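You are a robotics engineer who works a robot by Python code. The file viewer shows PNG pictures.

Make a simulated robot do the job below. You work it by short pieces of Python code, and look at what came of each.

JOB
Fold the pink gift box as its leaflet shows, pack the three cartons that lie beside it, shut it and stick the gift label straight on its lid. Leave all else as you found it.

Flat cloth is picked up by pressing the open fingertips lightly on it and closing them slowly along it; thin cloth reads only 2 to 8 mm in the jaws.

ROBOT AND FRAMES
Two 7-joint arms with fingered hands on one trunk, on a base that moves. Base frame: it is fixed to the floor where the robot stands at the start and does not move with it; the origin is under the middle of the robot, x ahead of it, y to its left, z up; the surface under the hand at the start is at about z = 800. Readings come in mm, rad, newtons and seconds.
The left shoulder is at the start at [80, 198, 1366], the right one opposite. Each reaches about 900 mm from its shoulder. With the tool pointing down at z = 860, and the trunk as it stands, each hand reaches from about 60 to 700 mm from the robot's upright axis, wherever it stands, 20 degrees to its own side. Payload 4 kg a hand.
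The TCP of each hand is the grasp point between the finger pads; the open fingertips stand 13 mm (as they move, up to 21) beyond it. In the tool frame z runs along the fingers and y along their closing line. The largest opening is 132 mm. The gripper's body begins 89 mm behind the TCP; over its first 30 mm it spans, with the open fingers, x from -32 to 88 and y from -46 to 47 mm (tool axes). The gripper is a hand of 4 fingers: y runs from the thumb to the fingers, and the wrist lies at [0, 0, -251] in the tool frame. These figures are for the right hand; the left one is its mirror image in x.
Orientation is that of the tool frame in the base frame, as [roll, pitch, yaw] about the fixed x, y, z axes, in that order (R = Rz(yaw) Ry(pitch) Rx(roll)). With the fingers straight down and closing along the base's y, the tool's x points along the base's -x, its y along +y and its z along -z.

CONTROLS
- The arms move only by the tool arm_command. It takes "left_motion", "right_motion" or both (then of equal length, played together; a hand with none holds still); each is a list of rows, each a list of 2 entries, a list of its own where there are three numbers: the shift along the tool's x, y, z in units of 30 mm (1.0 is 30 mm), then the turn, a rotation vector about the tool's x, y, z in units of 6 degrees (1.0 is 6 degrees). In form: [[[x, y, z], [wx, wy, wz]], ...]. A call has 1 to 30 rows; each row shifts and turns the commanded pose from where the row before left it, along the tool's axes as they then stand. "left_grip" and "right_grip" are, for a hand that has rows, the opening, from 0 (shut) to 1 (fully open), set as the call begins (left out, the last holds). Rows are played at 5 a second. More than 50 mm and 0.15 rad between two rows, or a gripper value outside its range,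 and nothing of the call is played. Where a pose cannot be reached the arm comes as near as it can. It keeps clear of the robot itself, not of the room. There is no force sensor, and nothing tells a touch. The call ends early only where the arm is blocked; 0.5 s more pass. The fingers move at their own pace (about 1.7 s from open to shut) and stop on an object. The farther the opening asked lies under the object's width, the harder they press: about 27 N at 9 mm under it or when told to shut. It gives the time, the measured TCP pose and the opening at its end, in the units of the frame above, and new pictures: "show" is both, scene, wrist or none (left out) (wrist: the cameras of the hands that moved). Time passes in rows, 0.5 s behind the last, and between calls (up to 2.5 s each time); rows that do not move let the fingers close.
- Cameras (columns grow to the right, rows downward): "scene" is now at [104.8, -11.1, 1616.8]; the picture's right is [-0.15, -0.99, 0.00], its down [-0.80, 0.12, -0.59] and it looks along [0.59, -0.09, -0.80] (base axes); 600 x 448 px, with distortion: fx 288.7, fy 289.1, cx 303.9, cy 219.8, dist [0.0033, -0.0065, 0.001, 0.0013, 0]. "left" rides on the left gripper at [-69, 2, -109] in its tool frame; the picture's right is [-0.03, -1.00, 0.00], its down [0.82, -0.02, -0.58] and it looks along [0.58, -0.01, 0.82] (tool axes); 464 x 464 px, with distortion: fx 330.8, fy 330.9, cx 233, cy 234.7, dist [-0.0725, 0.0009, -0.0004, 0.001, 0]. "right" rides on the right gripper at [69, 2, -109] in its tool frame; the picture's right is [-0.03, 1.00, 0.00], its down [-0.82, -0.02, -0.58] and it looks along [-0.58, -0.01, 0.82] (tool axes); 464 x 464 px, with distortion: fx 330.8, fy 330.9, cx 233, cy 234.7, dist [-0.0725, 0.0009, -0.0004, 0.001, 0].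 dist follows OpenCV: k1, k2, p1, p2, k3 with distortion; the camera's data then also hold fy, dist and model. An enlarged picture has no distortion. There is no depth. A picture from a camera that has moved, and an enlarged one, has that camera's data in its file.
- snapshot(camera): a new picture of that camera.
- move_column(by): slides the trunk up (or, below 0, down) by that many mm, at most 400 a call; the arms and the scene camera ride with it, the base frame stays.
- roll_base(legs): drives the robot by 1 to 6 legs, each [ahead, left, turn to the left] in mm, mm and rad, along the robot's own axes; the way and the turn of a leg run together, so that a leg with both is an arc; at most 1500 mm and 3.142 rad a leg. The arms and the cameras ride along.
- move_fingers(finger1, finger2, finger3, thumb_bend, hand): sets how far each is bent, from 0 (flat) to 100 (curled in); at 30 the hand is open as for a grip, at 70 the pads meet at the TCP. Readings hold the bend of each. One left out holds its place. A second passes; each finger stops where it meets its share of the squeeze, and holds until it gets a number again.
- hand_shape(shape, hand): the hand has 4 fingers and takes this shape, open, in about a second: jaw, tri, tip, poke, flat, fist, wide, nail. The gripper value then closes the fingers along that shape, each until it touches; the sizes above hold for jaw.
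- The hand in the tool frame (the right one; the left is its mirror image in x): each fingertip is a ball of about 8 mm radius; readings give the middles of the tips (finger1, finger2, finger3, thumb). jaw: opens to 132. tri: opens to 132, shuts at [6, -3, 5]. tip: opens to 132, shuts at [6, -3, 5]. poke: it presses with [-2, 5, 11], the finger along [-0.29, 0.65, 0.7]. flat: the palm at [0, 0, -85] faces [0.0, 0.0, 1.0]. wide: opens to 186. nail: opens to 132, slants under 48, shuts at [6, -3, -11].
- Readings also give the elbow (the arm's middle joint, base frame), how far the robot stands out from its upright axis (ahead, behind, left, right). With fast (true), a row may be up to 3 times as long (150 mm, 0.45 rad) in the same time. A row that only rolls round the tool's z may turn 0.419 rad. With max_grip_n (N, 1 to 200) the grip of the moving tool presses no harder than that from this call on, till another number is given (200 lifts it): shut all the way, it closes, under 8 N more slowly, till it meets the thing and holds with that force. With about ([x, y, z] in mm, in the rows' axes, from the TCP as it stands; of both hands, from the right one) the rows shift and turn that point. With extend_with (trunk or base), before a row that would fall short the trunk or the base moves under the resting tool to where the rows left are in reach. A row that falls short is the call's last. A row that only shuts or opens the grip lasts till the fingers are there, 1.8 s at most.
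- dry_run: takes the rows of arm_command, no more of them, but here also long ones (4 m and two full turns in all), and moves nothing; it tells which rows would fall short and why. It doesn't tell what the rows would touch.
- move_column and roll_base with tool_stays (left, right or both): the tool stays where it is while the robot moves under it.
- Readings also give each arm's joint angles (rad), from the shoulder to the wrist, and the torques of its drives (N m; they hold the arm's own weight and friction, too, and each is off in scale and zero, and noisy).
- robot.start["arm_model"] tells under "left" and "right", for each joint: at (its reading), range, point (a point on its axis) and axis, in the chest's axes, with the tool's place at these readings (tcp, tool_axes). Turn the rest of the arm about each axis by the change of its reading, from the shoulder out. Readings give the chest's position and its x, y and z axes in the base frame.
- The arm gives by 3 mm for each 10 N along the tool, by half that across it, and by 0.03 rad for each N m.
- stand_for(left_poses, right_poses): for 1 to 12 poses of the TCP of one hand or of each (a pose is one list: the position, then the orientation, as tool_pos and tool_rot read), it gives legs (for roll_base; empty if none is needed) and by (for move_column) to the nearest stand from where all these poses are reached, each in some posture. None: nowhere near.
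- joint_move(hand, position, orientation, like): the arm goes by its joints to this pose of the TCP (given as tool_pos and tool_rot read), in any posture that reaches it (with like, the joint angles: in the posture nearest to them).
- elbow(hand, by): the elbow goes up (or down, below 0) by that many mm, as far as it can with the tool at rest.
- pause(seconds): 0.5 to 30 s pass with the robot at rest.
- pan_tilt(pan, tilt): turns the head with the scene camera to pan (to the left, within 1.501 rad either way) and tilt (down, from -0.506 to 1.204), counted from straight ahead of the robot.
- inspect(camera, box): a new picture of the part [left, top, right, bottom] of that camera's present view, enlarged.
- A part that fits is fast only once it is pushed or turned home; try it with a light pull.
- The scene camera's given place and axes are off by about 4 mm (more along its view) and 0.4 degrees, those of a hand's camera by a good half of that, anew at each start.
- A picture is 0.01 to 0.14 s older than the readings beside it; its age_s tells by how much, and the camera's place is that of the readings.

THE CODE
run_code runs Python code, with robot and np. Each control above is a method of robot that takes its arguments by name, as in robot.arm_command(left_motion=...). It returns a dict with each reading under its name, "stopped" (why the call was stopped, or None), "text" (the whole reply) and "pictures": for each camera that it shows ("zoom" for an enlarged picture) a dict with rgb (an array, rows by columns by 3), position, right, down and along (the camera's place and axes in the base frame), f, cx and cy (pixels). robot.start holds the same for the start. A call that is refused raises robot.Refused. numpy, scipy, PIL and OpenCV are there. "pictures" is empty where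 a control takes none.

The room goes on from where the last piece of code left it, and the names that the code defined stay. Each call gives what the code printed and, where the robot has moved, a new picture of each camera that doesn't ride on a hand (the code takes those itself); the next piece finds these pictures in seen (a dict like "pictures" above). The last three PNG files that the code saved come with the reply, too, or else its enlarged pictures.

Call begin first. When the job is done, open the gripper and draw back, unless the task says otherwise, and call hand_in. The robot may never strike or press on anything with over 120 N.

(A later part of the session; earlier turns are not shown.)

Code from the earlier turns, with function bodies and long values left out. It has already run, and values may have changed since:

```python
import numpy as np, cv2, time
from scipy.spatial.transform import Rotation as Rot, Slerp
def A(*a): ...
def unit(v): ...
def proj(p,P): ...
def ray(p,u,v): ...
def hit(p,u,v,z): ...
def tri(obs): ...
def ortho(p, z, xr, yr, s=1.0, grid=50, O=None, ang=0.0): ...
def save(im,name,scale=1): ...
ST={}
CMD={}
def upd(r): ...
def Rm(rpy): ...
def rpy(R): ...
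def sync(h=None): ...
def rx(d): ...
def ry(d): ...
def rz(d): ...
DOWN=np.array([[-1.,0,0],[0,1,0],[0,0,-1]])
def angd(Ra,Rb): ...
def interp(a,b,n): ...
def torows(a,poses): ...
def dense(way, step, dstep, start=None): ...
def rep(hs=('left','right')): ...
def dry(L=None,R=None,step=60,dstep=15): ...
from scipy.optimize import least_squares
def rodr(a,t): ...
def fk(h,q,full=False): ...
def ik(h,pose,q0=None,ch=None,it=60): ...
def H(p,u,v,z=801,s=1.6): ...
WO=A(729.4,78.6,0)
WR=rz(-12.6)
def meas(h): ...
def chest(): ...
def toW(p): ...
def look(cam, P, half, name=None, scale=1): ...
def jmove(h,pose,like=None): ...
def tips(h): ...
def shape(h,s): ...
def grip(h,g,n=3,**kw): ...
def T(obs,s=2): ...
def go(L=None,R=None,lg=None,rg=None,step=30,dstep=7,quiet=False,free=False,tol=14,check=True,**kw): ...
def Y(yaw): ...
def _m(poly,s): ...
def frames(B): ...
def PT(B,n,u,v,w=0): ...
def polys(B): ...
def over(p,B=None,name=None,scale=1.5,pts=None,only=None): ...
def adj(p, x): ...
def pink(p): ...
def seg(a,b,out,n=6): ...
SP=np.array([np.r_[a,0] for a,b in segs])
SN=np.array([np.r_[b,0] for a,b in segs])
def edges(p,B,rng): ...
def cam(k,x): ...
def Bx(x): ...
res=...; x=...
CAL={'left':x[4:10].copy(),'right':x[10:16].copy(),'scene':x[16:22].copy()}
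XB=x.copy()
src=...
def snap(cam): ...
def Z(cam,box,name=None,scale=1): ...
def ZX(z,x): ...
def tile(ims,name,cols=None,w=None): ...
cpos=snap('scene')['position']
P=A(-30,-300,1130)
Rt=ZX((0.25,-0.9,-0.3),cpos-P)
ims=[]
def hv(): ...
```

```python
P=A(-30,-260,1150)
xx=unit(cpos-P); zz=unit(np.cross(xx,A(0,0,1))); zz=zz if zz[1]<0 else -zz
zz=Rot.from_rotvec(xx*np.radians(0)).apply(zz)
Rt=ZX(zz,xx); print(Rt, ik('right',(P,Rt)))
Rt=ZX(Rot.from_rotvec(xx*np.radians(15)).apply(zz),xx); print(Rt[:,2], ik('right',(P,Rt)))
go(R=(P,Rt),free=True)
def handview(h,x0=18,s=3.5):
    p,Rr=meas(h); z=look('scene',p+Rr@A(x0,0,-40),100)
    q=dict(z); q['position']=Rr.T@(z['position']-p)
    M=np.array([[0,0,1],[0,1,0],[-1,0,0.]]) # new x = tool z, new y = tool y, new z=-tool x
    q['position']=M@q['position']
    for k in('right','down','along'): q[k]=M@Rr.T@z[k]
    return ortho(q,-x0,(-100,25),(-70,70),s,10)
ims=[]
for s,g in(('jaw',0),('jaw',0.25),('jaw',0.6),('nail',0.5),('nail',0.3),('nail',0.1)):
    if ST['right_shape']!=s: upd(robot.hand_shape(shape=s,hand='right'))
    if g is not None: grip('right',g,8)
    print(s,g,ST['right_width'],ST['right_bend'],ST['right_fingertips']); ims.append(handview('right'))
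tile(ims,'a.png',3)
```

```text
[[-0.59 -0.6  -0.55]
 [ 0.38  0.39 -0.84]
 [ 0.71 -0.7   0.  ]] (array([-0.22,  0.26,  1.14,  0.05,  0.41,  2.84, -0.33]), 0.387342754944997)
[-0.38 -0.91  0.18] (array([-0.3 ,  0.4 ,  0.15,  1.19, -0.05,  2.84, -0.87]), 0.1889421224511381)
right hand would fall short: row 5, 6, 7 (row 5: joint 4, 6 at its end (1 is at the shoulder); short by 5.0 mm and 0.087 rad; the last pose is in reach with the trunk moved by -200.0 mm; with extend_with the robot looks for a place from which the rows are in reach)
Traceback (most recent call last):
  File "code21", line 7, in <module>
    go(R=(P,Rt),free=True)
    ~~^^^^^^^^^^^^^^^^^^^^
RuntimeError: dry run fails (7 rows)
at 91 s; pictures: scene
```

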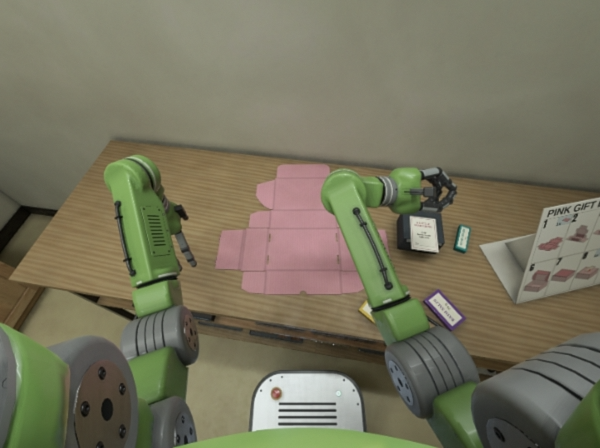

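```python
P=A(-130,-200,1230); xx=unit(cpos-P)
best=[]
for a in range(-60,61,10):
    zz=unit(np.cross(xx,A(0,0,1))); zz=zz if zz[1]<0 else -zz
    Rt=ZX(Rot.from_rotvec(xx*np.radians(a)).apply(zz),xx); q,e=ik('right',(P,Rt)); best.append((e>0.005,abs(a),a,Rt)); print(a,Rt[:,2],q,round(e,3))
best.sort(key=lambda t:t[:2]); Rt=best[0][3]
def handview(h,x0=18,s=3.5):
    p,Rr=meas(h); z=look('scene',p+Rr@A(x0,0,-40),100)
    q=dict(z); q['position']=Rr.T@(z['position']-p)
    M=np.array([[0,0,1],[0,1,0],[-1,0,0.]])
    q['position']=M@q['position']
    for k in('right','down','along'): q[k]=M@Rr.T@z[k]
    return ortho(q,-x0,(-100,25),(-70,70),s,10)
if best[0][0]: P,Rt=CMD['right']
go(R=(P,Rt),free=True)
ims=[]
for s,g in(('jaw',0),('jaw',0.25),('jaw',0.6),('nail',0.5),('nail',0.3),('nail',0.1)):
    if ST['right_shape']!=s: upd(robot.hand_shape(shape=s,hand='right'))
    if g is not None: grip('right',g,8)
    print(s,g,ST['right_width'],ST['right_bend'],ST['right_fingertips']); ims.append(handview('right'))
tile(ims,'a.png',3)
```

```text
-60 [-0.82 -0.05 -0.58] [-0.01  0.    1.64  0.05  1.75  2.84  0.58] 0.928
-50 [-0.83 -0.21 -0.51] [-0.05 -0.01  1.64  0.05  1.4   2.84  0.3 ] 0.941
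-40 [-0.83 -0.37 -0.43] [-0.08 -0.02  1.64  0.05  1.06  2.84  0.01] 0.918
-30 [-0.79 -0.51 -0.33] [-0.13 -0.03  1.64  0.05  0.76  2.84 -0.23] 0.864
-20 [-0.74 -0.64 -0.23] [-0.18 -0.05  1.64  0.05  0.53  2.84 -0.4 ] 0.788
-10 [-0.66 -0.74 -0.12] [-0.24 -0.07  1.64  0.05  0.35  2.84 -0.53] 0.699
0 [-0.56 -0.83  0.  ] [-0.29 -0.11  1.64  0.05  0.22  2.84 -0.61] 0.603
10 [-0.44 -0.89  0.12] [-0.47  0.44 -0.03  1.87 -0.48  2.84 -1.55] 0.29
20 [-0.31 -0.92  0.23] [-0.52  0.48 -0.27  1.88 -0.41  2.84 -1.41] 0.145
30 [-0.17 -0.93  0.33] [-0.57  0.39 -0.21  1.78 -0.38  2.84 -1.32] 0.013
40 [-0.03 -0.9   0.43] [-0.61 -0.28  0.94  1.07 -0.32  2.84 -1.14] 0.0
50 [ 0.12 -0.85  0.51] [-0.64 -0.6   1.44  0.67 -0.21  2.77 -0.9 ] 0.0
60 [ 0.26 -0.78  0.58] [-0.66 -0.78  1.48  0.76 -0.    2.47 -0.64] 0.0
  right pos [-130.95 -200.8  1230.5 ] err [-0.95 -0.8   0.5 ] ang 0.3 w 0.2 q [-0.61, -0.39, 1.22, 0.91, -0.31, 2.84, -1.14]
jaw 0 0.1 [71.0, 72.0, 71.0, 70.0] [[18.1, 4.6, 5.8], [-18.4, 2.7, 4.4], [-17.4, -6.2, 3.2], [19.6, -4.3, 4.8]]
jaw 0.25 33.9 [60.0, 60.0, 60.0, 60.0] [[18.0, 25.1, 4.8], [-17.7, 24.3, 5.8], [-17.8, -23.7, 4.6], [19.4, -25.4, 5.6]]
jaw 0.6 77.5 [46.0, 46.0, 46.0, 47.0] [[18.5, 47.2, 5.6], [-18.1, 46.4, 5.3], [-18.4, -46.4, 4.7], [18.9, -47.2, 4.1]]
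nail 0.5 66.4 [51.0, 51.0, 51.0, 44.0] [[18.3, 40.3, 1.8], [-17.7, 40.3, 0.7], [-18.4, -40.9, 2.2], [18.9, -41.2, 1.4]]
nail 0.3 37.6 [62.0, 62.0, 62.0, 46.0] [[18.1, 26.9, -11.4], [-18.4, 27.7, -10.7], [-18.0, -28.1, -11.4], [18.0, -27.7, -10.3]]
nail 0.1 12.6 [72.0, 71.0, 72.0, 56.0] [[17.8, 13.9, -10.4], [-18.2, 15.0, -10.6], [-17.7, -14.4, -10.8], [18.2, -14.9, -11.2]]
at 114 s; pictures: scene, a.png
```

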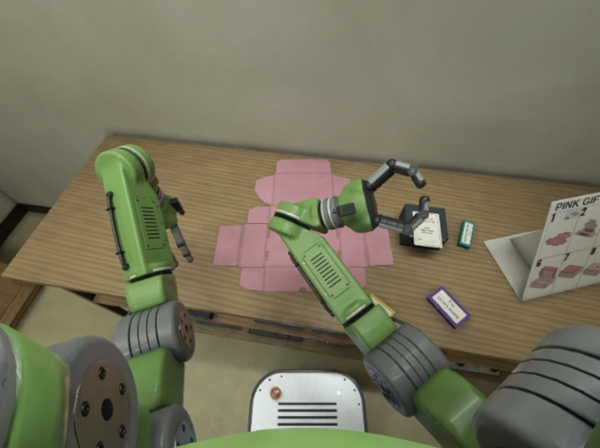

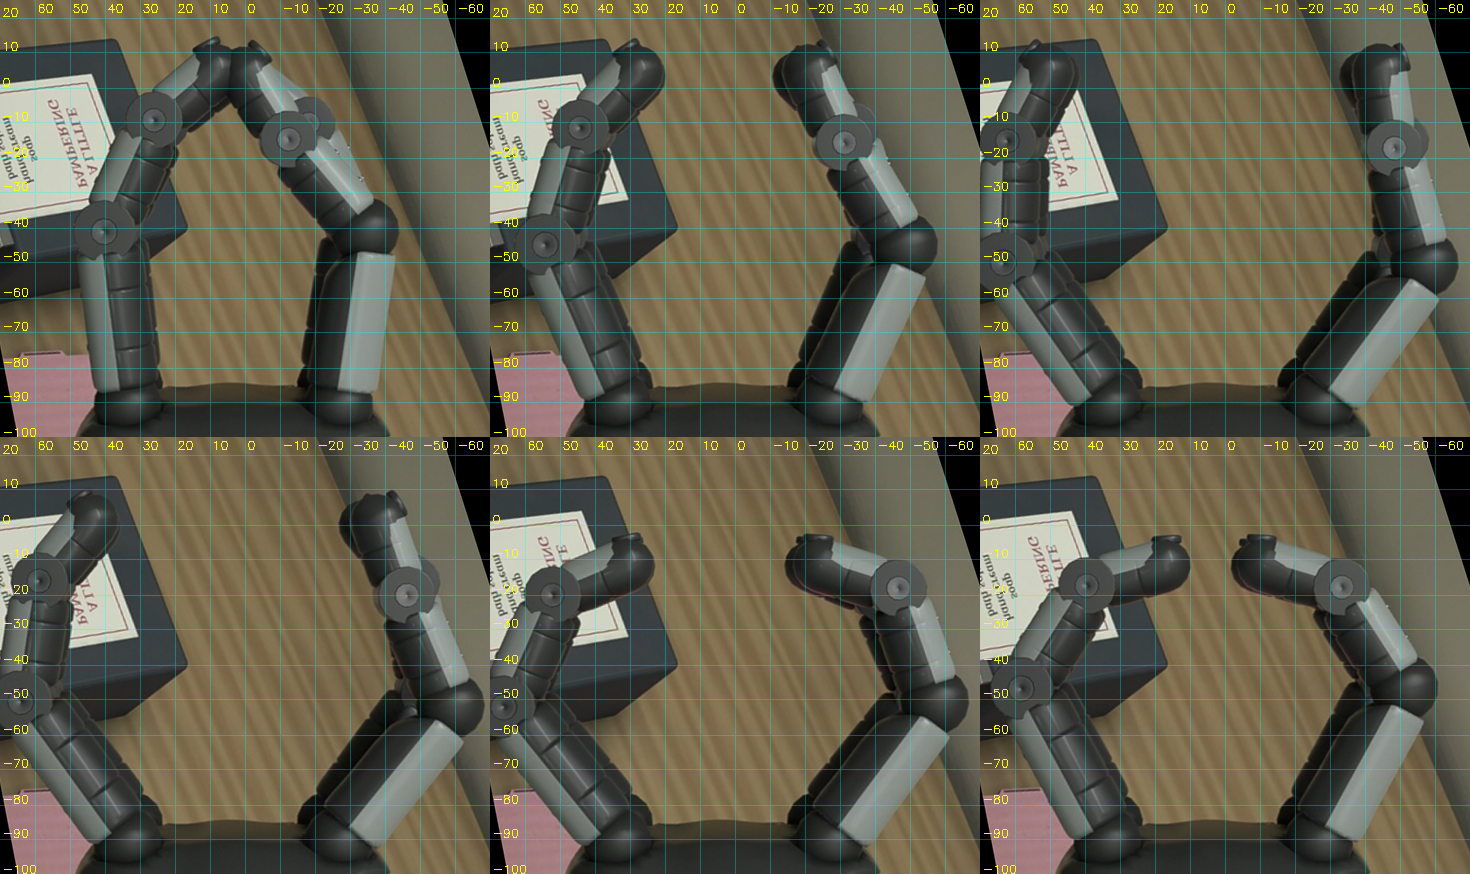

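```python
shape('right','nail'); grip('right',0.33,5)
go(R=[(A(-30,-300,1130),ZX((0.25,-0.9,-0.3),cpos-A(-30,-300,1130))),(A(-80,-220,980),Y(30)),(A(-140,-200,900),Y(90))],free=True)
go(L=[(A(-20,150,900),Y(90))],lg=0,free=True)
go(L=[(A(-20,75,840),Y(90))],free=True)
go(L=[(A(-20,75,820),Y(90))],free=True)
def probe(h,p,Rr,zs):
    for z in zs:
        go(**{'L' if h=='left' else 'R':(A(p[0],p[1],z),Rr)},quiet=True,check=False)
        print('%.1f'%z,'meas %.1f'%meas(h)[0][2],'tips z',tips(h)[:,2],'tq',ST[h+'_joint torques'][1:4])
probe('left',(-20,75),Y(90),[818,816,815,814,813,812,811,810,809])
```

```text
right nail 94.6 [47.0, 47.0, 47.0, 37.0] [[18.2, 46.7, 3.5], [-18.3, 46.4, 3.6], [-18.2, -47.7, 4.2], [19.1, -47.8, 3.7]]
  right pos [-139.37 -201.66  900.4 ] err [ 0.63 -1.66  0.4 ] ang 0.3 w 42.5 q [0.01, -0.78, 1.31, 1.26, 2.33, 2.25, -0.82]
  left pos [-16.98 150.21 900.5 ] err [3.02 0.21 0.5 ] ang 0.5 w 92.4 q [-0.11, -0.13, 0.89, 1.09, 2.27, 2.34, -0.76]
  left pos [-19.63  75.43 840.5 ] err [0.37 0.43 0.5 ] ang 0.2 w 45.3 q [-0.28, -0.0, 0.66, 1.05, 2.42, 2.1, -0.44]
  left pos [-20.28  74.67 820.7 ] err [-0.28 -0.33  0.7 ] ang 0.2 w 8.3 q [-0.28, 0.02, 0.61, 1.03, 2.47, 2.03, -0.4]
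818.0 meas 819.5 tips z [814.19 814.47 814.21 814.43] tq [9.89, 11.25, 6.47]
816.0 meas 816.0 tips z [810.69 810.97 810.71 810.93] tq [10.27, 11.5, 5.98]
815.0 meas 815.9 tips z [810.59 810.87 810.62 810.84] tq [9.99, 9.75, 5.19]
814.0 meas 815.8 tips z [810.53 810.74 810.48 811.57] tq [9.55, 8.94, 4.54]
813.0 meas 815.8 tips z [810.32 810.74 810.48 811.57] tq [8.88, 8.32, 4.13]
812.0 meas 815.8 tips z [810.29 810.77 810.51 811.53] tq [8.18, 7.37, 3.94]
811.0 meas 815.7 tips z [810.19 810.64 810.42 811.47] tq [8.19, 7.45, 3.16]
810.0 meas 815.7 tips z [810.19 810.64 810.42 811.47] tq [7.69, 6.49, 2.7]
809.0 meas 815.7 tips z [810.17 810.66 810.44 811.45] tq [5.86, 5.49, 2.44]
at 132 s; pictures: scene
```

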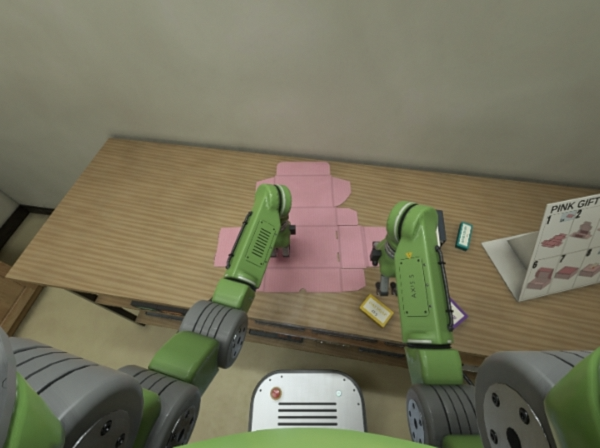

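```python
go(L=(A(-20,75,813),Y(90)),quiet=True)
SP0=SP.copy(); x=np.r_[XB,0.0]; x[2]=802.2
def res2(x):
    global SP
    SP=SP0*(1+x[-1]/100); return np.r_[res(x[:-1]),(x[2]-802.2)/0.1,x[-1]/0.7]
sol=least_squares(res2,x); x=sol.x; print(x[:4],x[-1],sol.cost); print(x[4:22].reshape(3,6))
CAL={'left':x[4:10].copy(),'right':x[10:16].copy(),'scene':x[16:22].copy()}; BOX=Bx(x)
def TU(t,R0): return ry(-t)@R0   # tilt: tool points toward +u
def TV(t,R0): return rx(t)@R0    # tool points toward +v
Rn=TU(4,Y(90)); print(Rn[:,2],TV(10,DOWN)[:,2])
go(R=[(A(-137,-50,860),Rn),(A(-137,-50,812),Rn)],free=True)
probe('right',(-137,-50),Rn,[805,803,801,800,799,798,797])
z=look('right',(-150,-60,802),50); over(z,BOX,'a.png',1.6)
```

```text
[ -1.86   7.71 802.18  -0.28] -0.42136771267856055 90.87307163408178
[[ 0.58  2.37 -0.71  0.15  0.02 -0.11]
 [-1.7  -0.67 -7.15 -0.07  0.15 -0.01]
 [-1.59  3.49 -3.35  0.27 -0.25  0.29]]
[ 0.07  0.   -1.  ] [ 0.    0.17 -0.98]
  right pos [-135.74  -50.12  812.8 ] err [ 1.26 -0.12  0.8 ] ang 0.3 w 42.5 q [-0.47, -0.5, 0.92, 1.23, 2.49, 1.92, -0.14]
805.0 meas 804.5 tips z [813.19 812.91 818.17 816.45] tq [6.3, 10.65, 6.09]
803.0 meas 804.2 tips z [812.89 812.61 817.87 816.15] tq [6.93, 10.52, 6.03]
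801.0 meas 800.8 tips z [809.44 809.13 814.51 812.82] tq [5.76, 10.58, 6.46]
800.0 meas 800.1 tips z [808.86 808.56 813.69 812.01] tq [6.34, 10.53, 6.21]
799.0 meas 798.8 tips z [807.56 807.26 812.39 810.71] tq [6.56, 10.69, 6.11]
798.0 meas 798.5 tips z [807.29 807.58 812.13 810.37] tq [5.77, 9.9, 5.37]
797.0 meas 798.5 tips z [807.29 807.58 812.13 810.37] tq [5.75, 9.9, 5.38]
at 139 s; pictures: scene, a.png
```

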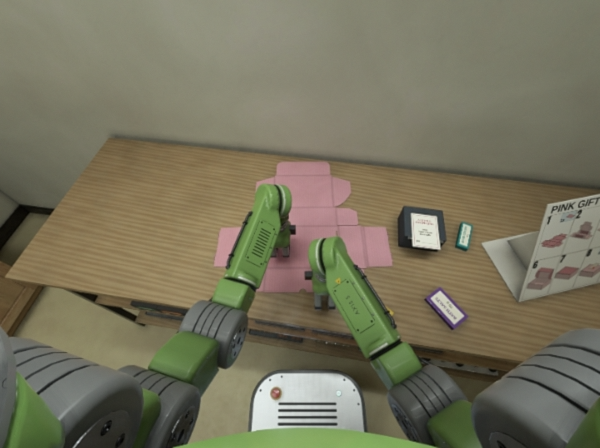

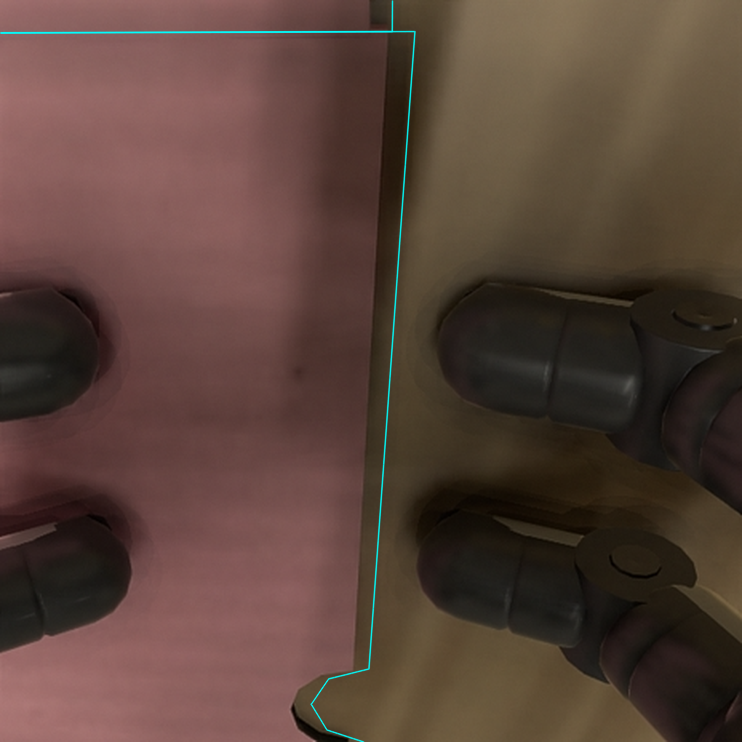

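```python
ims=[]
for u in(-129,-125,-121):
    go(R=(A(u,-50,797.8),Rn),step=2); print(tips('right')[:2],ST['right_joint torques'][:4])
    ims.append(look('right',(-150,-55,802),35))
tile(ims,'a.png')
```

```text
right pos [-129.45  -49.84  798.8 ] err [-0.45  0.16  1.  ] ang 0.2 w 42.9 q [-0.46, -0.46, 0.87, 1.19, 2.52, 1.87, -0.14]
[[-160.01  -67.92  808.12]
 [-160.34  -31.02  808.61]] [0.48, 5.59, 9.92, 5.51]
  right pos [-125.08  -48.76  798.3 ] err [-0.08  1.24  0.5 ] ang 0.2 w 42.9 q [-0.46, -0.44, 0.87, 1.18, 2.52, 1.87, -0.14]
[[-155.64  -66.83  807.64]
 [-155.97  -29.93  808.09]] [0.1, 7.09, 9.74, 5.42]
  right pos [-123.01  -50.65  798.8 ] err [-2.01 -0.65  1.  ] ang 0.5 w 43.6 q [-0.45, -0.43, 0.87, 1.16, 2.52, 1.88, -0.15]
[[-154.88  -68.71  807.55]
 [-154.1   -32.91  806.9 ]] [0.47, 7.67, 10.38, 5.82]
at 143 s; pictures: scene, a.png
```

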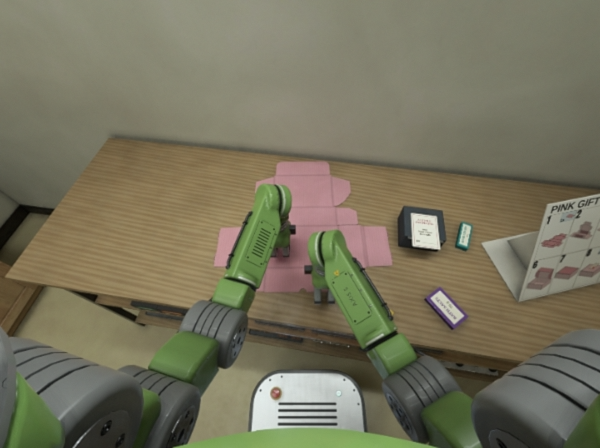

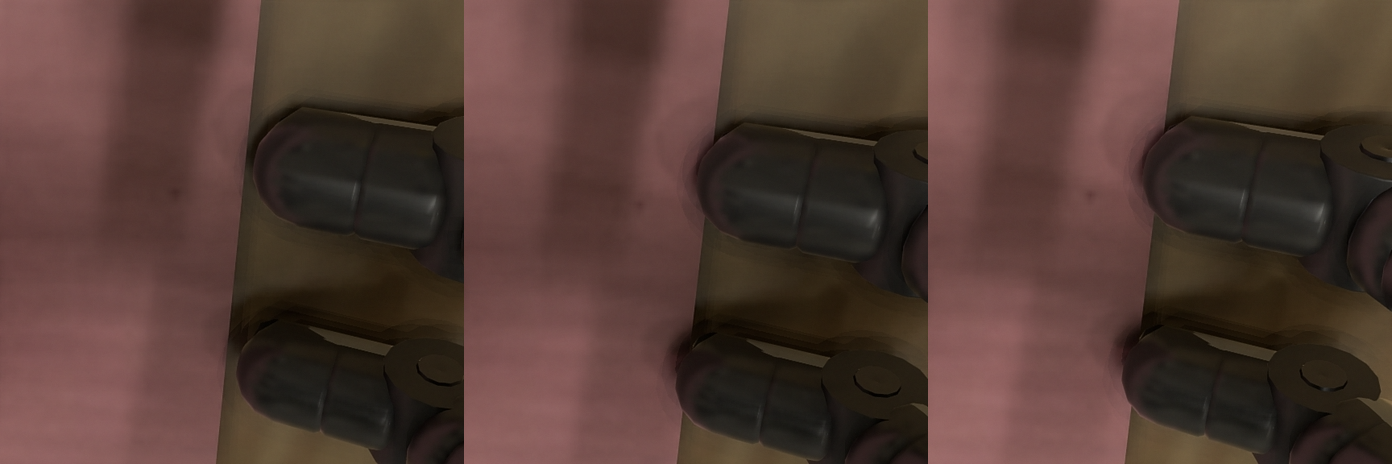

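```python
go(R=(A(-120.5,-50,808),Rn),step=2); print(tips('right')[:2],ST['right_joint torques'][:4])
a=look('right',(-150,-55,805),45)
b=look('scene',(-130,30,805),120)
tile([over(a,BOX),over(b,BOX)],'a.png')
```

```text
right pos [-119.54  -48.75  808.3 ] err [0.96 1.25 0.3 ] ang 0.3 w 42.0 q [-0.45, -0.44, 0.89, 1.18, 2.5, 1.9, -0.17]
[[-148.34  -66.88  817.26]
 [-149.62  -30.28  817.35]] [-0.41, 7.15, 10.43, 5.91]
at 144 s; pictures: scene, a.png
```

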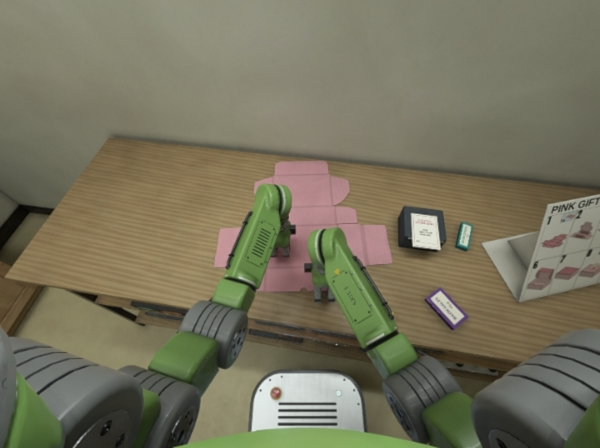

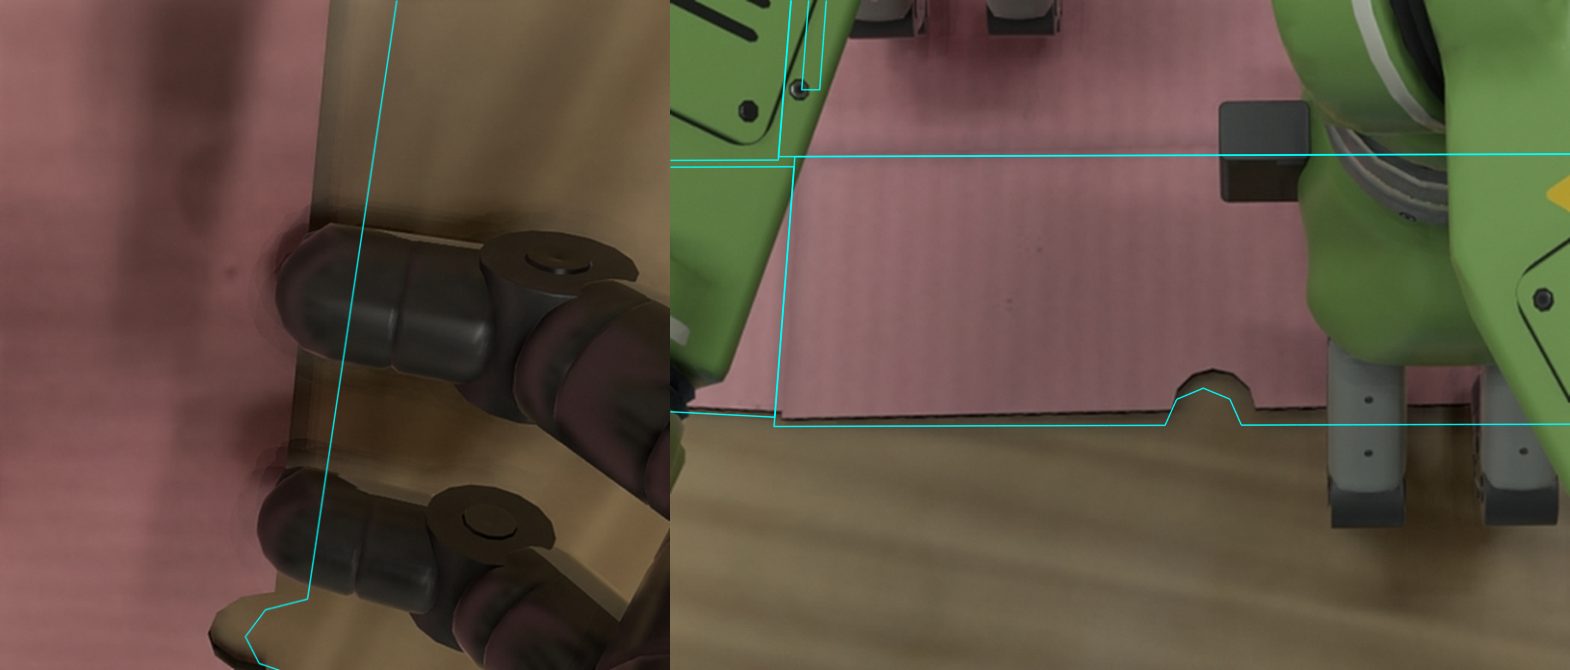

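```python
go(R=[(A(-119,-50,816),Rn),(A(-116,-50,824),Rn)],step=3); print(tips('right')[:2],ST['right_joint torques'][:4])
a=look('right',(-140,-55,825),60)
b=look('scene',(-30,0,805),330)
tile([over(a,BOX),over(b,BOX)],'a.png')
```

```text
right pos [-114.67  -49.92  824.6 ] err [1.33 0.08 0.6 ] ang 0.2 w 42.6 q [-0.45, -0.44, 0.93, 1.18, 2.47, 1.96, -0.2]
[[-145.27  -67.99  832.94]
 [-145.57  -31.99  832.99]] [-0.04, 6.48, 11.07, 6.45]
at 146 s; pictures: scene, a.png
```

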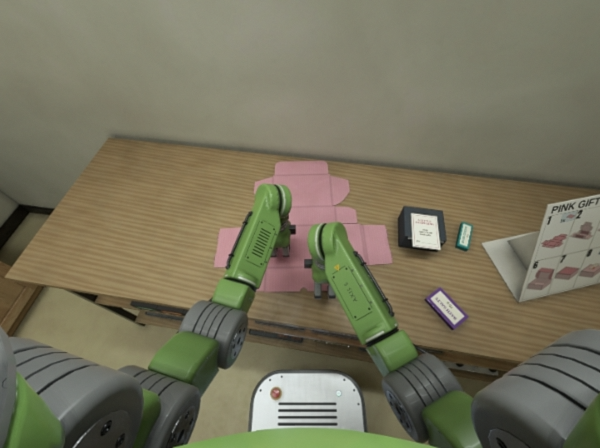

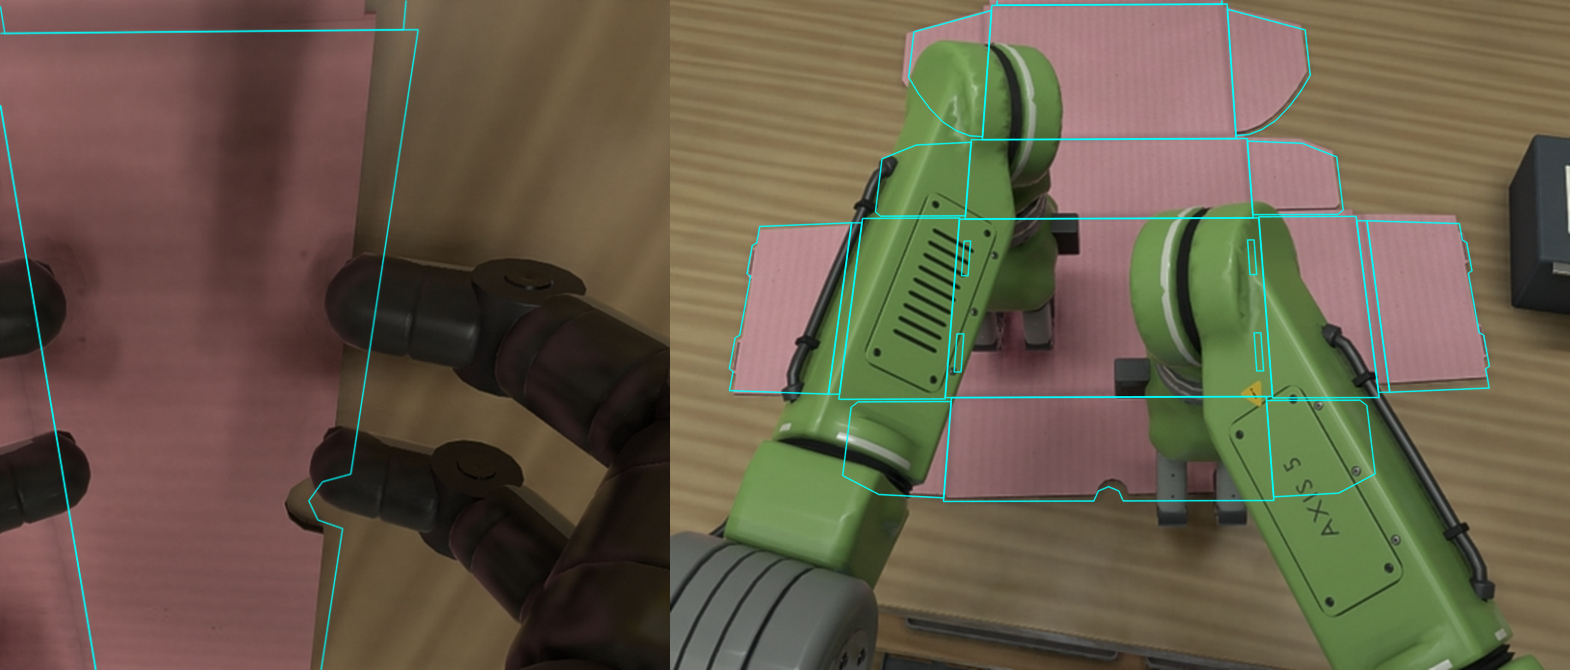

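```python
go(R=(A(-116,-50,860),Y(90)),quiet=True)
shape('right','jaw'); grip('right',0,8)
go(R=[(A(-20,-60,850),Y(90)),(A(-20,-60,822),Y(90))],free=True)
go(R=(A(-20,-60,813.5),Y(90)),step=4)
go(L=(A(-20,210,813.5),Y(90)),R=(A(-20,75,813.5),Y(90)),step=10)
b=look('scene',(0,100,805),380); over(b,None,'a.png')
```

```text
right jaw 127.1 [31.0, 31.0, 31.0, 32.0] [[18.7, 72.6, 4.5], [-18.3, 72.7, 4.8], [-17.6, -72.6, 5.4], [18.3, -72.1, 6.9]]
  right pos [-18.3  -60.24 822.6 ] err [ 1.7  -0.24  0.6 ] ang 0.2 w 0.3 q [-0.32, -0.01, 0.77, 0.84, 2.5, 1.96, -0.33]
  right pos [-18.84 -60.57 816.9 ] err [ 1.16 -0.57  3.4 ] ang 0.4 w 0.3 q [-0.32, -0.0, 0.75, 0.84, 2.52, 1.93, -0.31]
  left pos [-19.68 207.71 816.8 ] err [ 0.32 -2.29  3.3 ] ang 0.6 w 0.2 q [0.03, -0.05, 0.65, 1.06, 2.48, 2.02, -0.7]
  right pos [-19.23  75.01 817.5 ] err [0.77 0.01 4.  ] ang 0.4 w 0.3 q [-0.57, 0.31, 0.54, 0.67, 2.57, 1.83, -0.0]
at 159 s; pictures: scene, a.png
```

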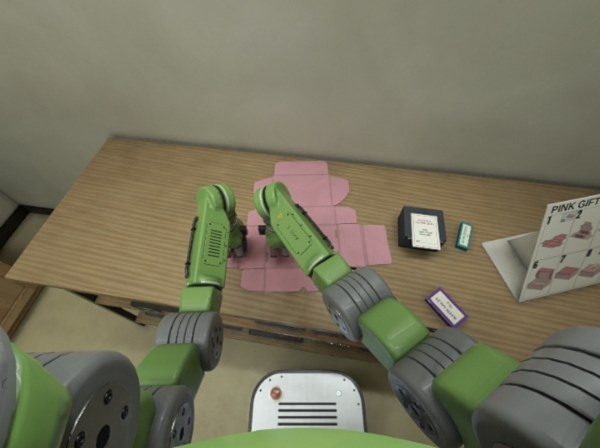

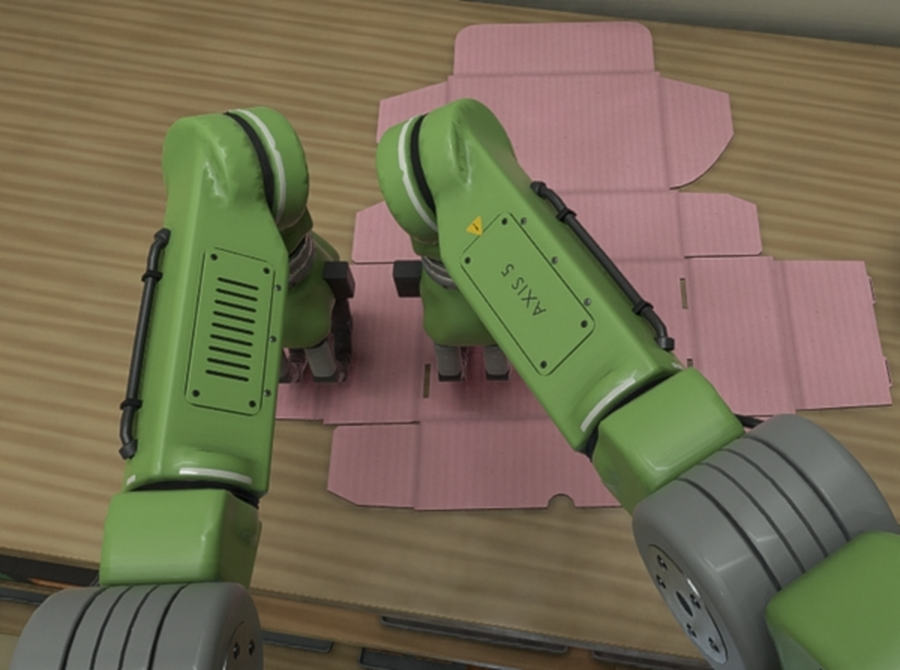

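```python
go(L=(A(-20,210,850),Y(90)),R=(A(-20,75,850),Y(90)),quiet=True)
go(L=(A(0,85,845),Y(90)),R=(A(0,-65,845),Y(90)),lg=0.92,rg=0.92,step=15,free=True)
go(L=(A(0,85,822),Y(90)),R=(A(0,-65,822),Y(90)),step=5,free=True)
t0=ST['left_joint torques'][1:4],ST['right_joint torques'][1:4]
go(L=(A(0,85,812.5),Y(90)),R=(A(0,-65,812.5),Y(90)),step=3); print(t0,ST['left_joint torques'][1:4],ST['right_joint torques'][1:4],tips('left'),tips('right'))
go(L=(A(0,145,812.5),Y(90)),R=(A(0,-5,812.5),Y(90)),step=8)
b=look('scene',(0,100,805),380); over(b,BOX,'a.png')
```

```text
left pos [  0.24  84.18 845.6 ] err [ 0.24 -0.82  0.6 ] ang 0.1 w 121.1 q [-0.25, 0.08, 0.61, 1.01, 2.43, 2.1, -0.46]
  right pos [ -1.11 -65.62 845.3 ] err [-1.11 -0.62  0.3 ] ang 0.2 w 121.7 q [-0.29, 0.05, 0.76, 0.84, 2.47, 2.02, -0.39]
  left pos [  0.09  83.94 821.1 ] err [ 0.09 -1.06 -0.9 ] ang 0.1 w 121.1 q [-0.25, 0.11, 0.55, 0.99, 2.48, 2.0, -0.42]
  right pos [  0.84 -66.11 821.7 ] err [ 0.84 -1.11 -0.3 ] ang 0.2 w 121.7 q [-0.29, 0.08, 0.69, 0.83, 2.51, 1.94, -0.34]
  left pos [  0.86  84.63 815.7 ] err [ 0.86 -0.37  3.2 ] ang 0.1 w 121.1 q [-0.24, 0.12, 0.52, 0.97, 2.49, 1.98, -0.4]
  right pos [  1.41 -66.8  815.9 ] err [ 1.41 -1.8   3.4 ] ang 0.3 w 120.7 q [-0.29, 0.1, 0.66, 0.81, 2.53, 1.91, -0.33]
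([10.63, 11.86, 6.85], [13.32, 11.75, 6.08]) [10.02, 9.95, 5.16] [11.84, 10.18, 4.87] [[-68.13 103.04 810.35]
 [-68.04  67.33 810.12]
 [ 68.76  66.   810.65]
 [ 69.27 102.4  811.07]] [[-67.06 -84.57 810.71]
 [-67.66 -48.77 811.35]
 [ 68.95 -49.   811.1 ]
 [ 69.54 -84.9  811.25]]
  left pos [  1.77 143.34 816.  ] err [ 1.77 -1.66  3.5 ] ang 0.3 w 121.6 q [-0.12, 0.07, 0.56, 1.0, 2.49, 1.99, -0.54]
  right pos [  0.43  -6.97 814.3 ] err [ 0.43 -1.97  1.8 ] ang 0.2 w 121.4 q [-0.41, 0.21, 0.58, 0.75, 2.54, 1.87, -0.19]
at 169 s; pictures: scene, a.png
```

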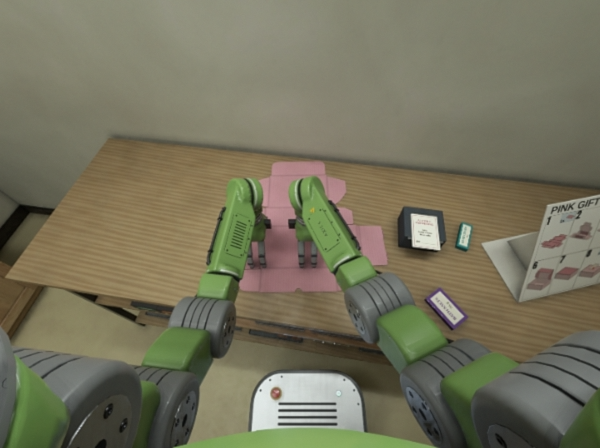

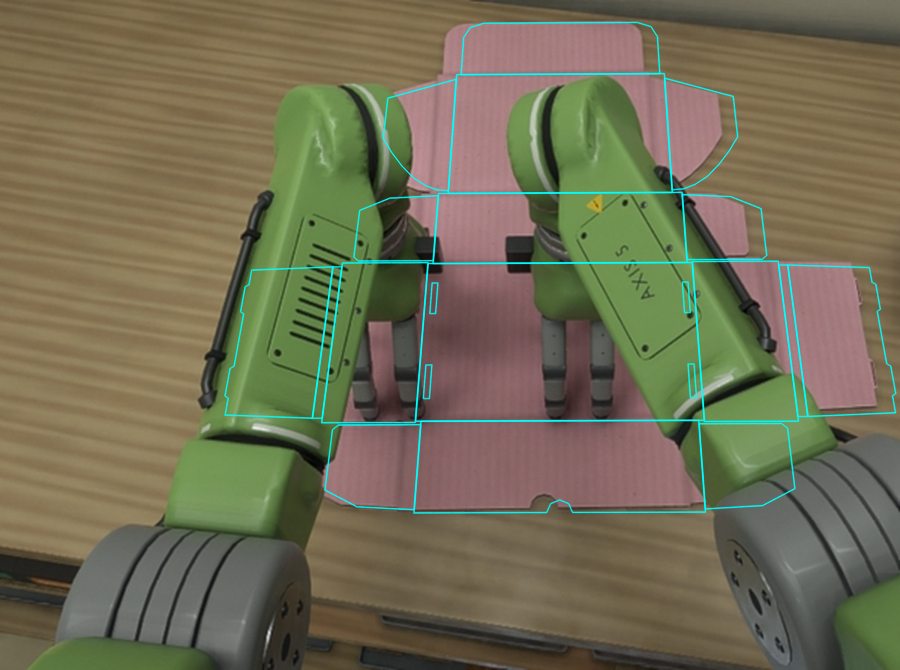

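```python
go(L=(A(0,145,850),Y(90)),R=(A(0,-5,850),Y(90)),quiet=True)
shape('left','wide'); shape('right','wide')
go(L=(A(10,95,830),Y(90)),R=(A(10,-55,830),Y(90)),lg=1,rg=1,step=15,free=True)
print(ST['left_fingertips'],ST['right_fingertips'])
zc=810.3+np.mean(np.array(ST['left_fingertips'])[:,2]); print(zc)
go(L=(A(10,95,zc+6),Y(90)),R=(A(10,-55,zc+6),Y(90)),step=5,free=True)
t0=ST['left_joint torques'][1:4],ST['right_joint torques'][1:4]
zc-=5
go(L=(A(10,95,zc),Y(90)),R=(A(10,-55,zc),Y(90)),step=3); print(t0,ST['left_joint torques'][1:4],ST['right_joint torques'][1:4],tips('left'),tips('right'))
go(L=(A(10,155,zc),Y(90)),R=(A(10,5,zc),Y(90)),step=8)
b=look('scene',(0,100,805),380); over(b,BOX,'a.png')
```

```text
left wide 184.5 [5.0, 4.0, 3.0, 0.0] [[-18.2, 100.2, -11.9], [18.3, 101.1, -11.6], [17.1, -101.9, -12.2], [-19.2, -100.9, -14.1]]
right wide 185.6 [2.0, 3.0, 2.0, 0.0] [[18.1, 102.0, -11.5], [-18.1, 101.0, -11.9], [-18.1, -102.7, -12.4], [18.6, -101.4, -14.0]]
  left pos [  9.53  94.45 830.4 ] err [-0.47 -0.55  0.4 ] ang 0.2 w 185.1 q [-0.22, 0.13, 0.55, 0.97, 2.46, 2.03, -0.45]
  right pos [  8.37 -55.31 830.7 ] err [-1.63 -0.31  0.7 ] ang 0.3 w 184.9 q [-0.31, 0.13, 0.67, 0.81, 2.51, 1.96, -0.34]
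[[-18.2, 100.2, -11.9], [17.8, 103.6, -12.7], [17.9, -102.1, -13.7], [-19.2, -100.9, -14.1]] [[17.8, 101.6, -12.2], [-18.1, 101.0, -11.9], [-17.2, -101.4, -12.4], [18.6, -101.4, -14.0]]
797.1999999999999
  left pos [ 10.3   94.21 803.  ] err [ 0.3  -0.79 -0.2 ] ang 0.1 w 185.1 q [-0.22, 0.17, 0.48, 0.94, 2.52, 1.92, -0.4]
  right pos [  9.9  -55.27 802.9 ] err [-0.1  -0.27 -0.3 ] ang 0.2 w 184.9 q [-0.31, 0.18, 0.58, 0.77, 2.56, 1.85, -0.28]
  left pos [  9.99  95.58 796.7 ] err [-0.01  0.58  4.5 ] ang 0.2 w 185.7 q [-0.22, 0.19, 0.45, 0.92, 2.54, 1.88, -0.38]
  right pos [ 11.9  -55.54 796.7 ] err [ 1.9  -0.54  4.5 ] ang 0.2 w 185.5 q [-0.31, 0.21, 0.55, 0.75, 2.57, 1.82, -0.26]
([11.1, 11.86, 6.73], [13.51, 12.09, 6.55]) [9.69, 8.58, 3.92] [10.95, 8.0, 3.52] [[-93.84 113.85 809.58]
 [-93.62  77.75 809.29]
 [112.88  77.69 809.92]
 [110.85 114.9  810.9 ]] [[-91.3  -74.29 809.07]
 [-89.76 -38.29 809.6 ]
 [113.24 -38.14 809.33]
 [113.3  -73.94 811.  ]]
  left pos [ 10.15 154.02 794.8 ] err [ 0.15 -0.98  2.6 ] ang 0.2 w 185.7 q [-0.09, 0.14, 0.48, 0.94, 2.53, 1.9, -0.52]
  right pos [ 12.11   4.04 797.8 ] err [ 2.11 -0.96  5.6 ] ang 0.3 w 184.6 q [-0.42, 0.33, 0.46, 0.68, 2.59, 1.77, -0.13]
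at 178 s; pictures: scene, a.png
```

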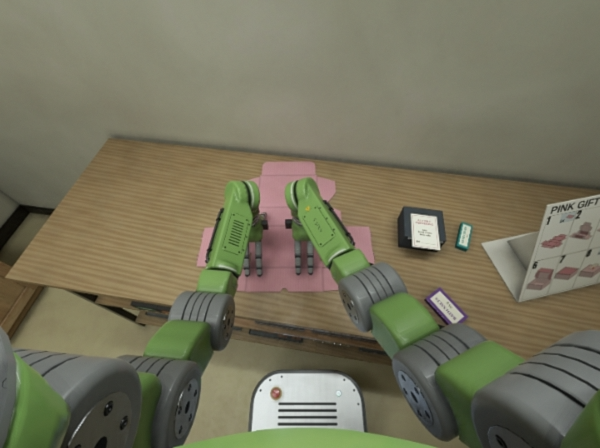

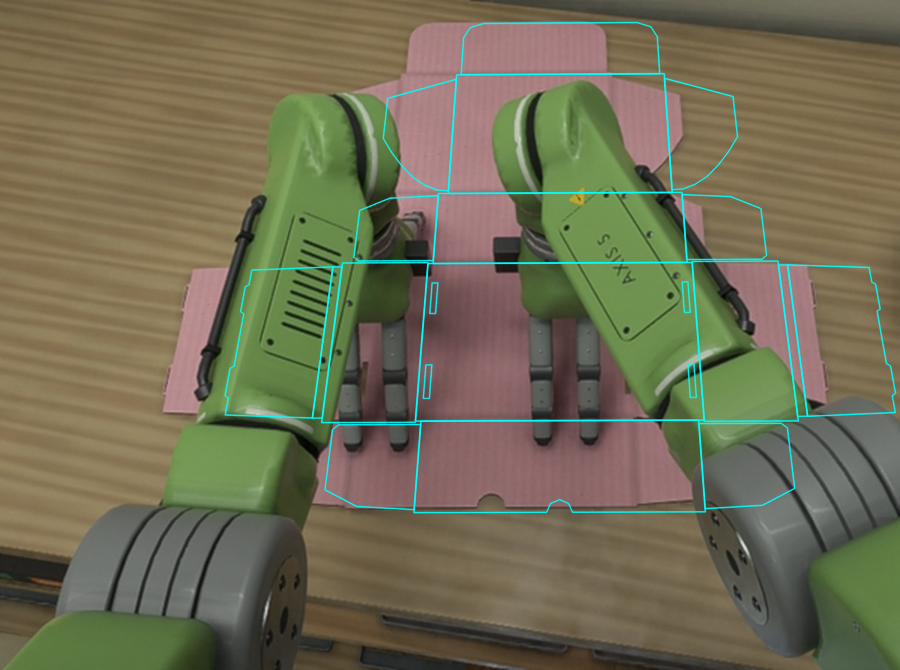

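```python
zc=790.5
go(L=(A(-20,235,zc),Y(90)),R=(A(-20,85,zc),Y(90)),step=8)
src=r'''
from scipy.ndimage import map_coordinates, gaussian_filter1d
def flatfit(pics,B,rngs=(30,15,8,4,3)):
    B=dict(B)
    for rng in rngs:
        E=[edges(p,B,rng) for p in pics]
        def r_(y):
            B2=dict(B,u=y[0],v=y[1],yaw=y[2]); Rr,t=frames(B2)['floor']; r=[]
            for p,e in zip(pics,E):
                if not e: continue
                I=[i for i,_ in e]; U=np.array([u for _,u in e]); P=SP[I]@Rr.T+t; N=SN[I]@Rr.T; Tn=np.cross(N,[0,0,1])
                u0=proj(p,P); tt=proj(p,P+Tn)-u0; nn=np.c_[tt[:,1],-tt[:,0]]; nn/=np.linalg.norm(nn,axis=1)[:,None]
                r.append(((U-u0)*nn).sum(1))
            return np.concatenate(r)
        s=least_squares(r_,[B['u'],B['v'],B['yaw']],loss='cauchy',f_scale=max(1,rng/4)); B.update(u=s.x[0],v=s.x[1],yaw=s.x[2])
    print(pb(B),[len(e) for e in E]); return B
def pb(B): return {k:round(float(v),1) for k,v in B.items()}
'''
open('h8.py','w').write(src); exec(src)
b=look('scene',(0,120,805),380); BOX=flatfit([b],dict(BOX,u=-28,v=135)); over(b,BOX,'a.png')
```

```text
left pos [-18.03 234.21 795.7 ] err [ 1.97 -0.79  5.2 ] ang 0.3 w 185.4 q [0.09, 0.01, 0.55, 1.03, 2.51, 1.94, -0.72]
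  right pos [-16.82  83.03 796.4 ] err [ 3.18 -1.97  5.9 ] ang 0.3 w 185.7 q [-0.59, 0.42, 0.38, 0.63, 2.61, 1.73, 0.05]
{'u': -21.6, 'v': 122.9, 'z': 802.2, 'yaw': -2.0} [95]
at 180 s; pictures: scene, a.png
```

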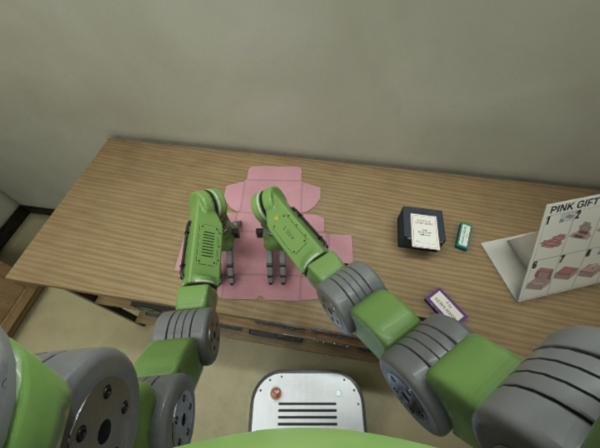

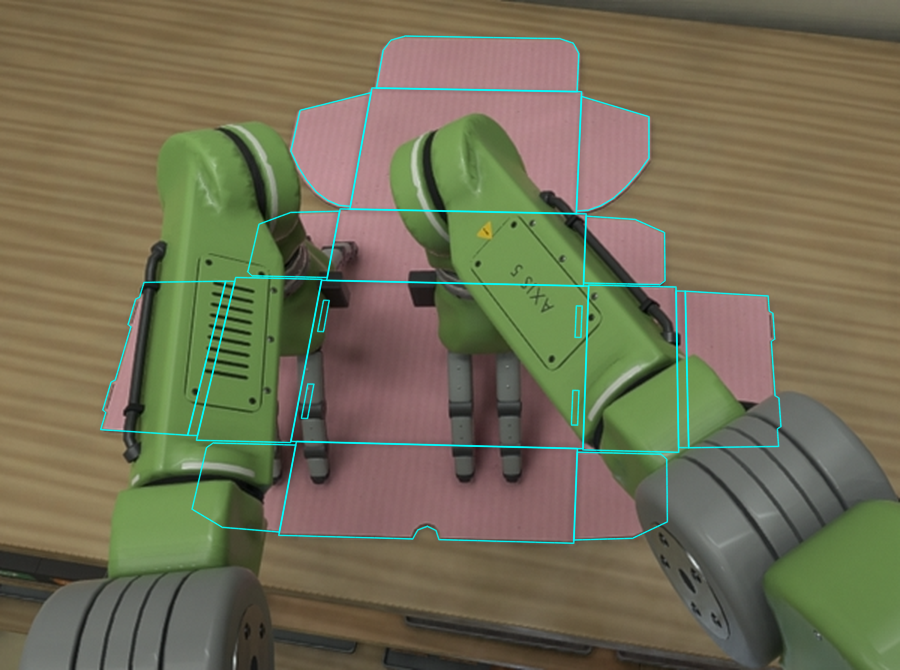

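```python
go(L=(A(-20,235,900),Y(90)),R=(A(-20,85,900),Y(90)),quiet=True)
go(L=(A(-60,330,930),Y(90)),R=(A(-60,-160,930),Y(90)),quiet=True)
b=look('scene',(-50,120,805),380); BOX=flatfit([b],BOX)
save(ortho(b,799.7,(-300,-150),(-200,450),1.5,25),'a.png')
```

```text
{'u': -22.5, 'v': 123.7, 'z': 802.2, 'yaw': -2.1} [162]
at 185 s; pictures: scene, a.png
```

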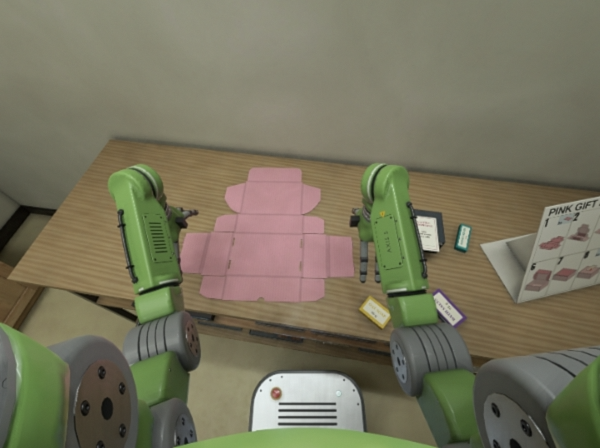

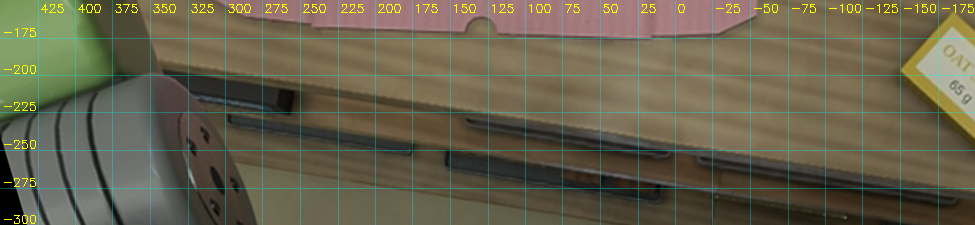

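```python
src=r'''
def setframe(u,v,yaw):
    global WO,WR,BOX
    R2=rz(yaw); t=A(u,v,0)
    for h in CMD: CMD[h]=(R2.T@(CMD[h][0]-t),R2.T@CMD[h][1])
    c=R2.T@(A(BOX['u'],BOX['v'],0)-t); BOX=dict(BOX,u=c[0],v=c[1],yaw=BOX['yaw']-yaw)
    WO=WO+WR@t; WR=WR@R2
def basepose():
    x_,y_,h_=ST['robot x, y, heading']; p=WR.T@(A(x_,y_,0)-WO); return p[0],p[1],np.degrees(h_)-np.degrees(np.arctan2(WR[1,0],WR[0,0]))
def drive(u,v,yaw=0):
    u0,v0,y0=basepose(); legs=[]
    if abs(yaw-y0)>0.7: legs.append([0,0,float(np.radians(yaw-y0))]); y0=yaw
    d=rz(y0).T@A(u-u0,v-v0,0); legs.append([float(d[0]),float(d[1]),0])
    r=upd(robot.roll_base(legs=legs)); print('stopped',r['stopped'])
    upd(robot.pause(seconds=1)); sync(); print('base',np.round(basepose(),1))
'''
open('h9.py','w').write(src); exec(src)
setframe(-109,133,-8.7); print(pb(BOX),basepose())
drive(-490,0,0); rep()
b=look('scene',(50,0,805),380); BOX=flatfit([b],BOX); over(b,BOX,'a.png',pts=[(-110,v,799.7) for v in range(-300,301,100)])
```

```text
{'u': 86.9, 'v': 3.9, 'z': 802.2, 'yaw': 6.6} (np.float64(-391.8064118707606), np.float64(-193.51765749321459), np.float64(8.46574538906956))
stopped None
base [-493.5   -0.1   -0.2]
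  left pos [-23.77 329.82 930.2 ] err [0. 0. 0.] ang 0.0 w 184.9 q [0.34, -0.21, 0.96, 1.16, 2.18, 2.46, -1.29]
  right pos [ -22.98 -159.2   929.7 ] err [0. 0. 0.] ang 0.0 w 185.0 q [-0.11, -0.37, 1.17, 1.08, 2.24, 2.38, -0.79]
{'u': 87.0, 'v': 3.6, 'z': 802.2, 'yaw': 6.7} [137]
at 189 s; pictures: scene, a.png
```

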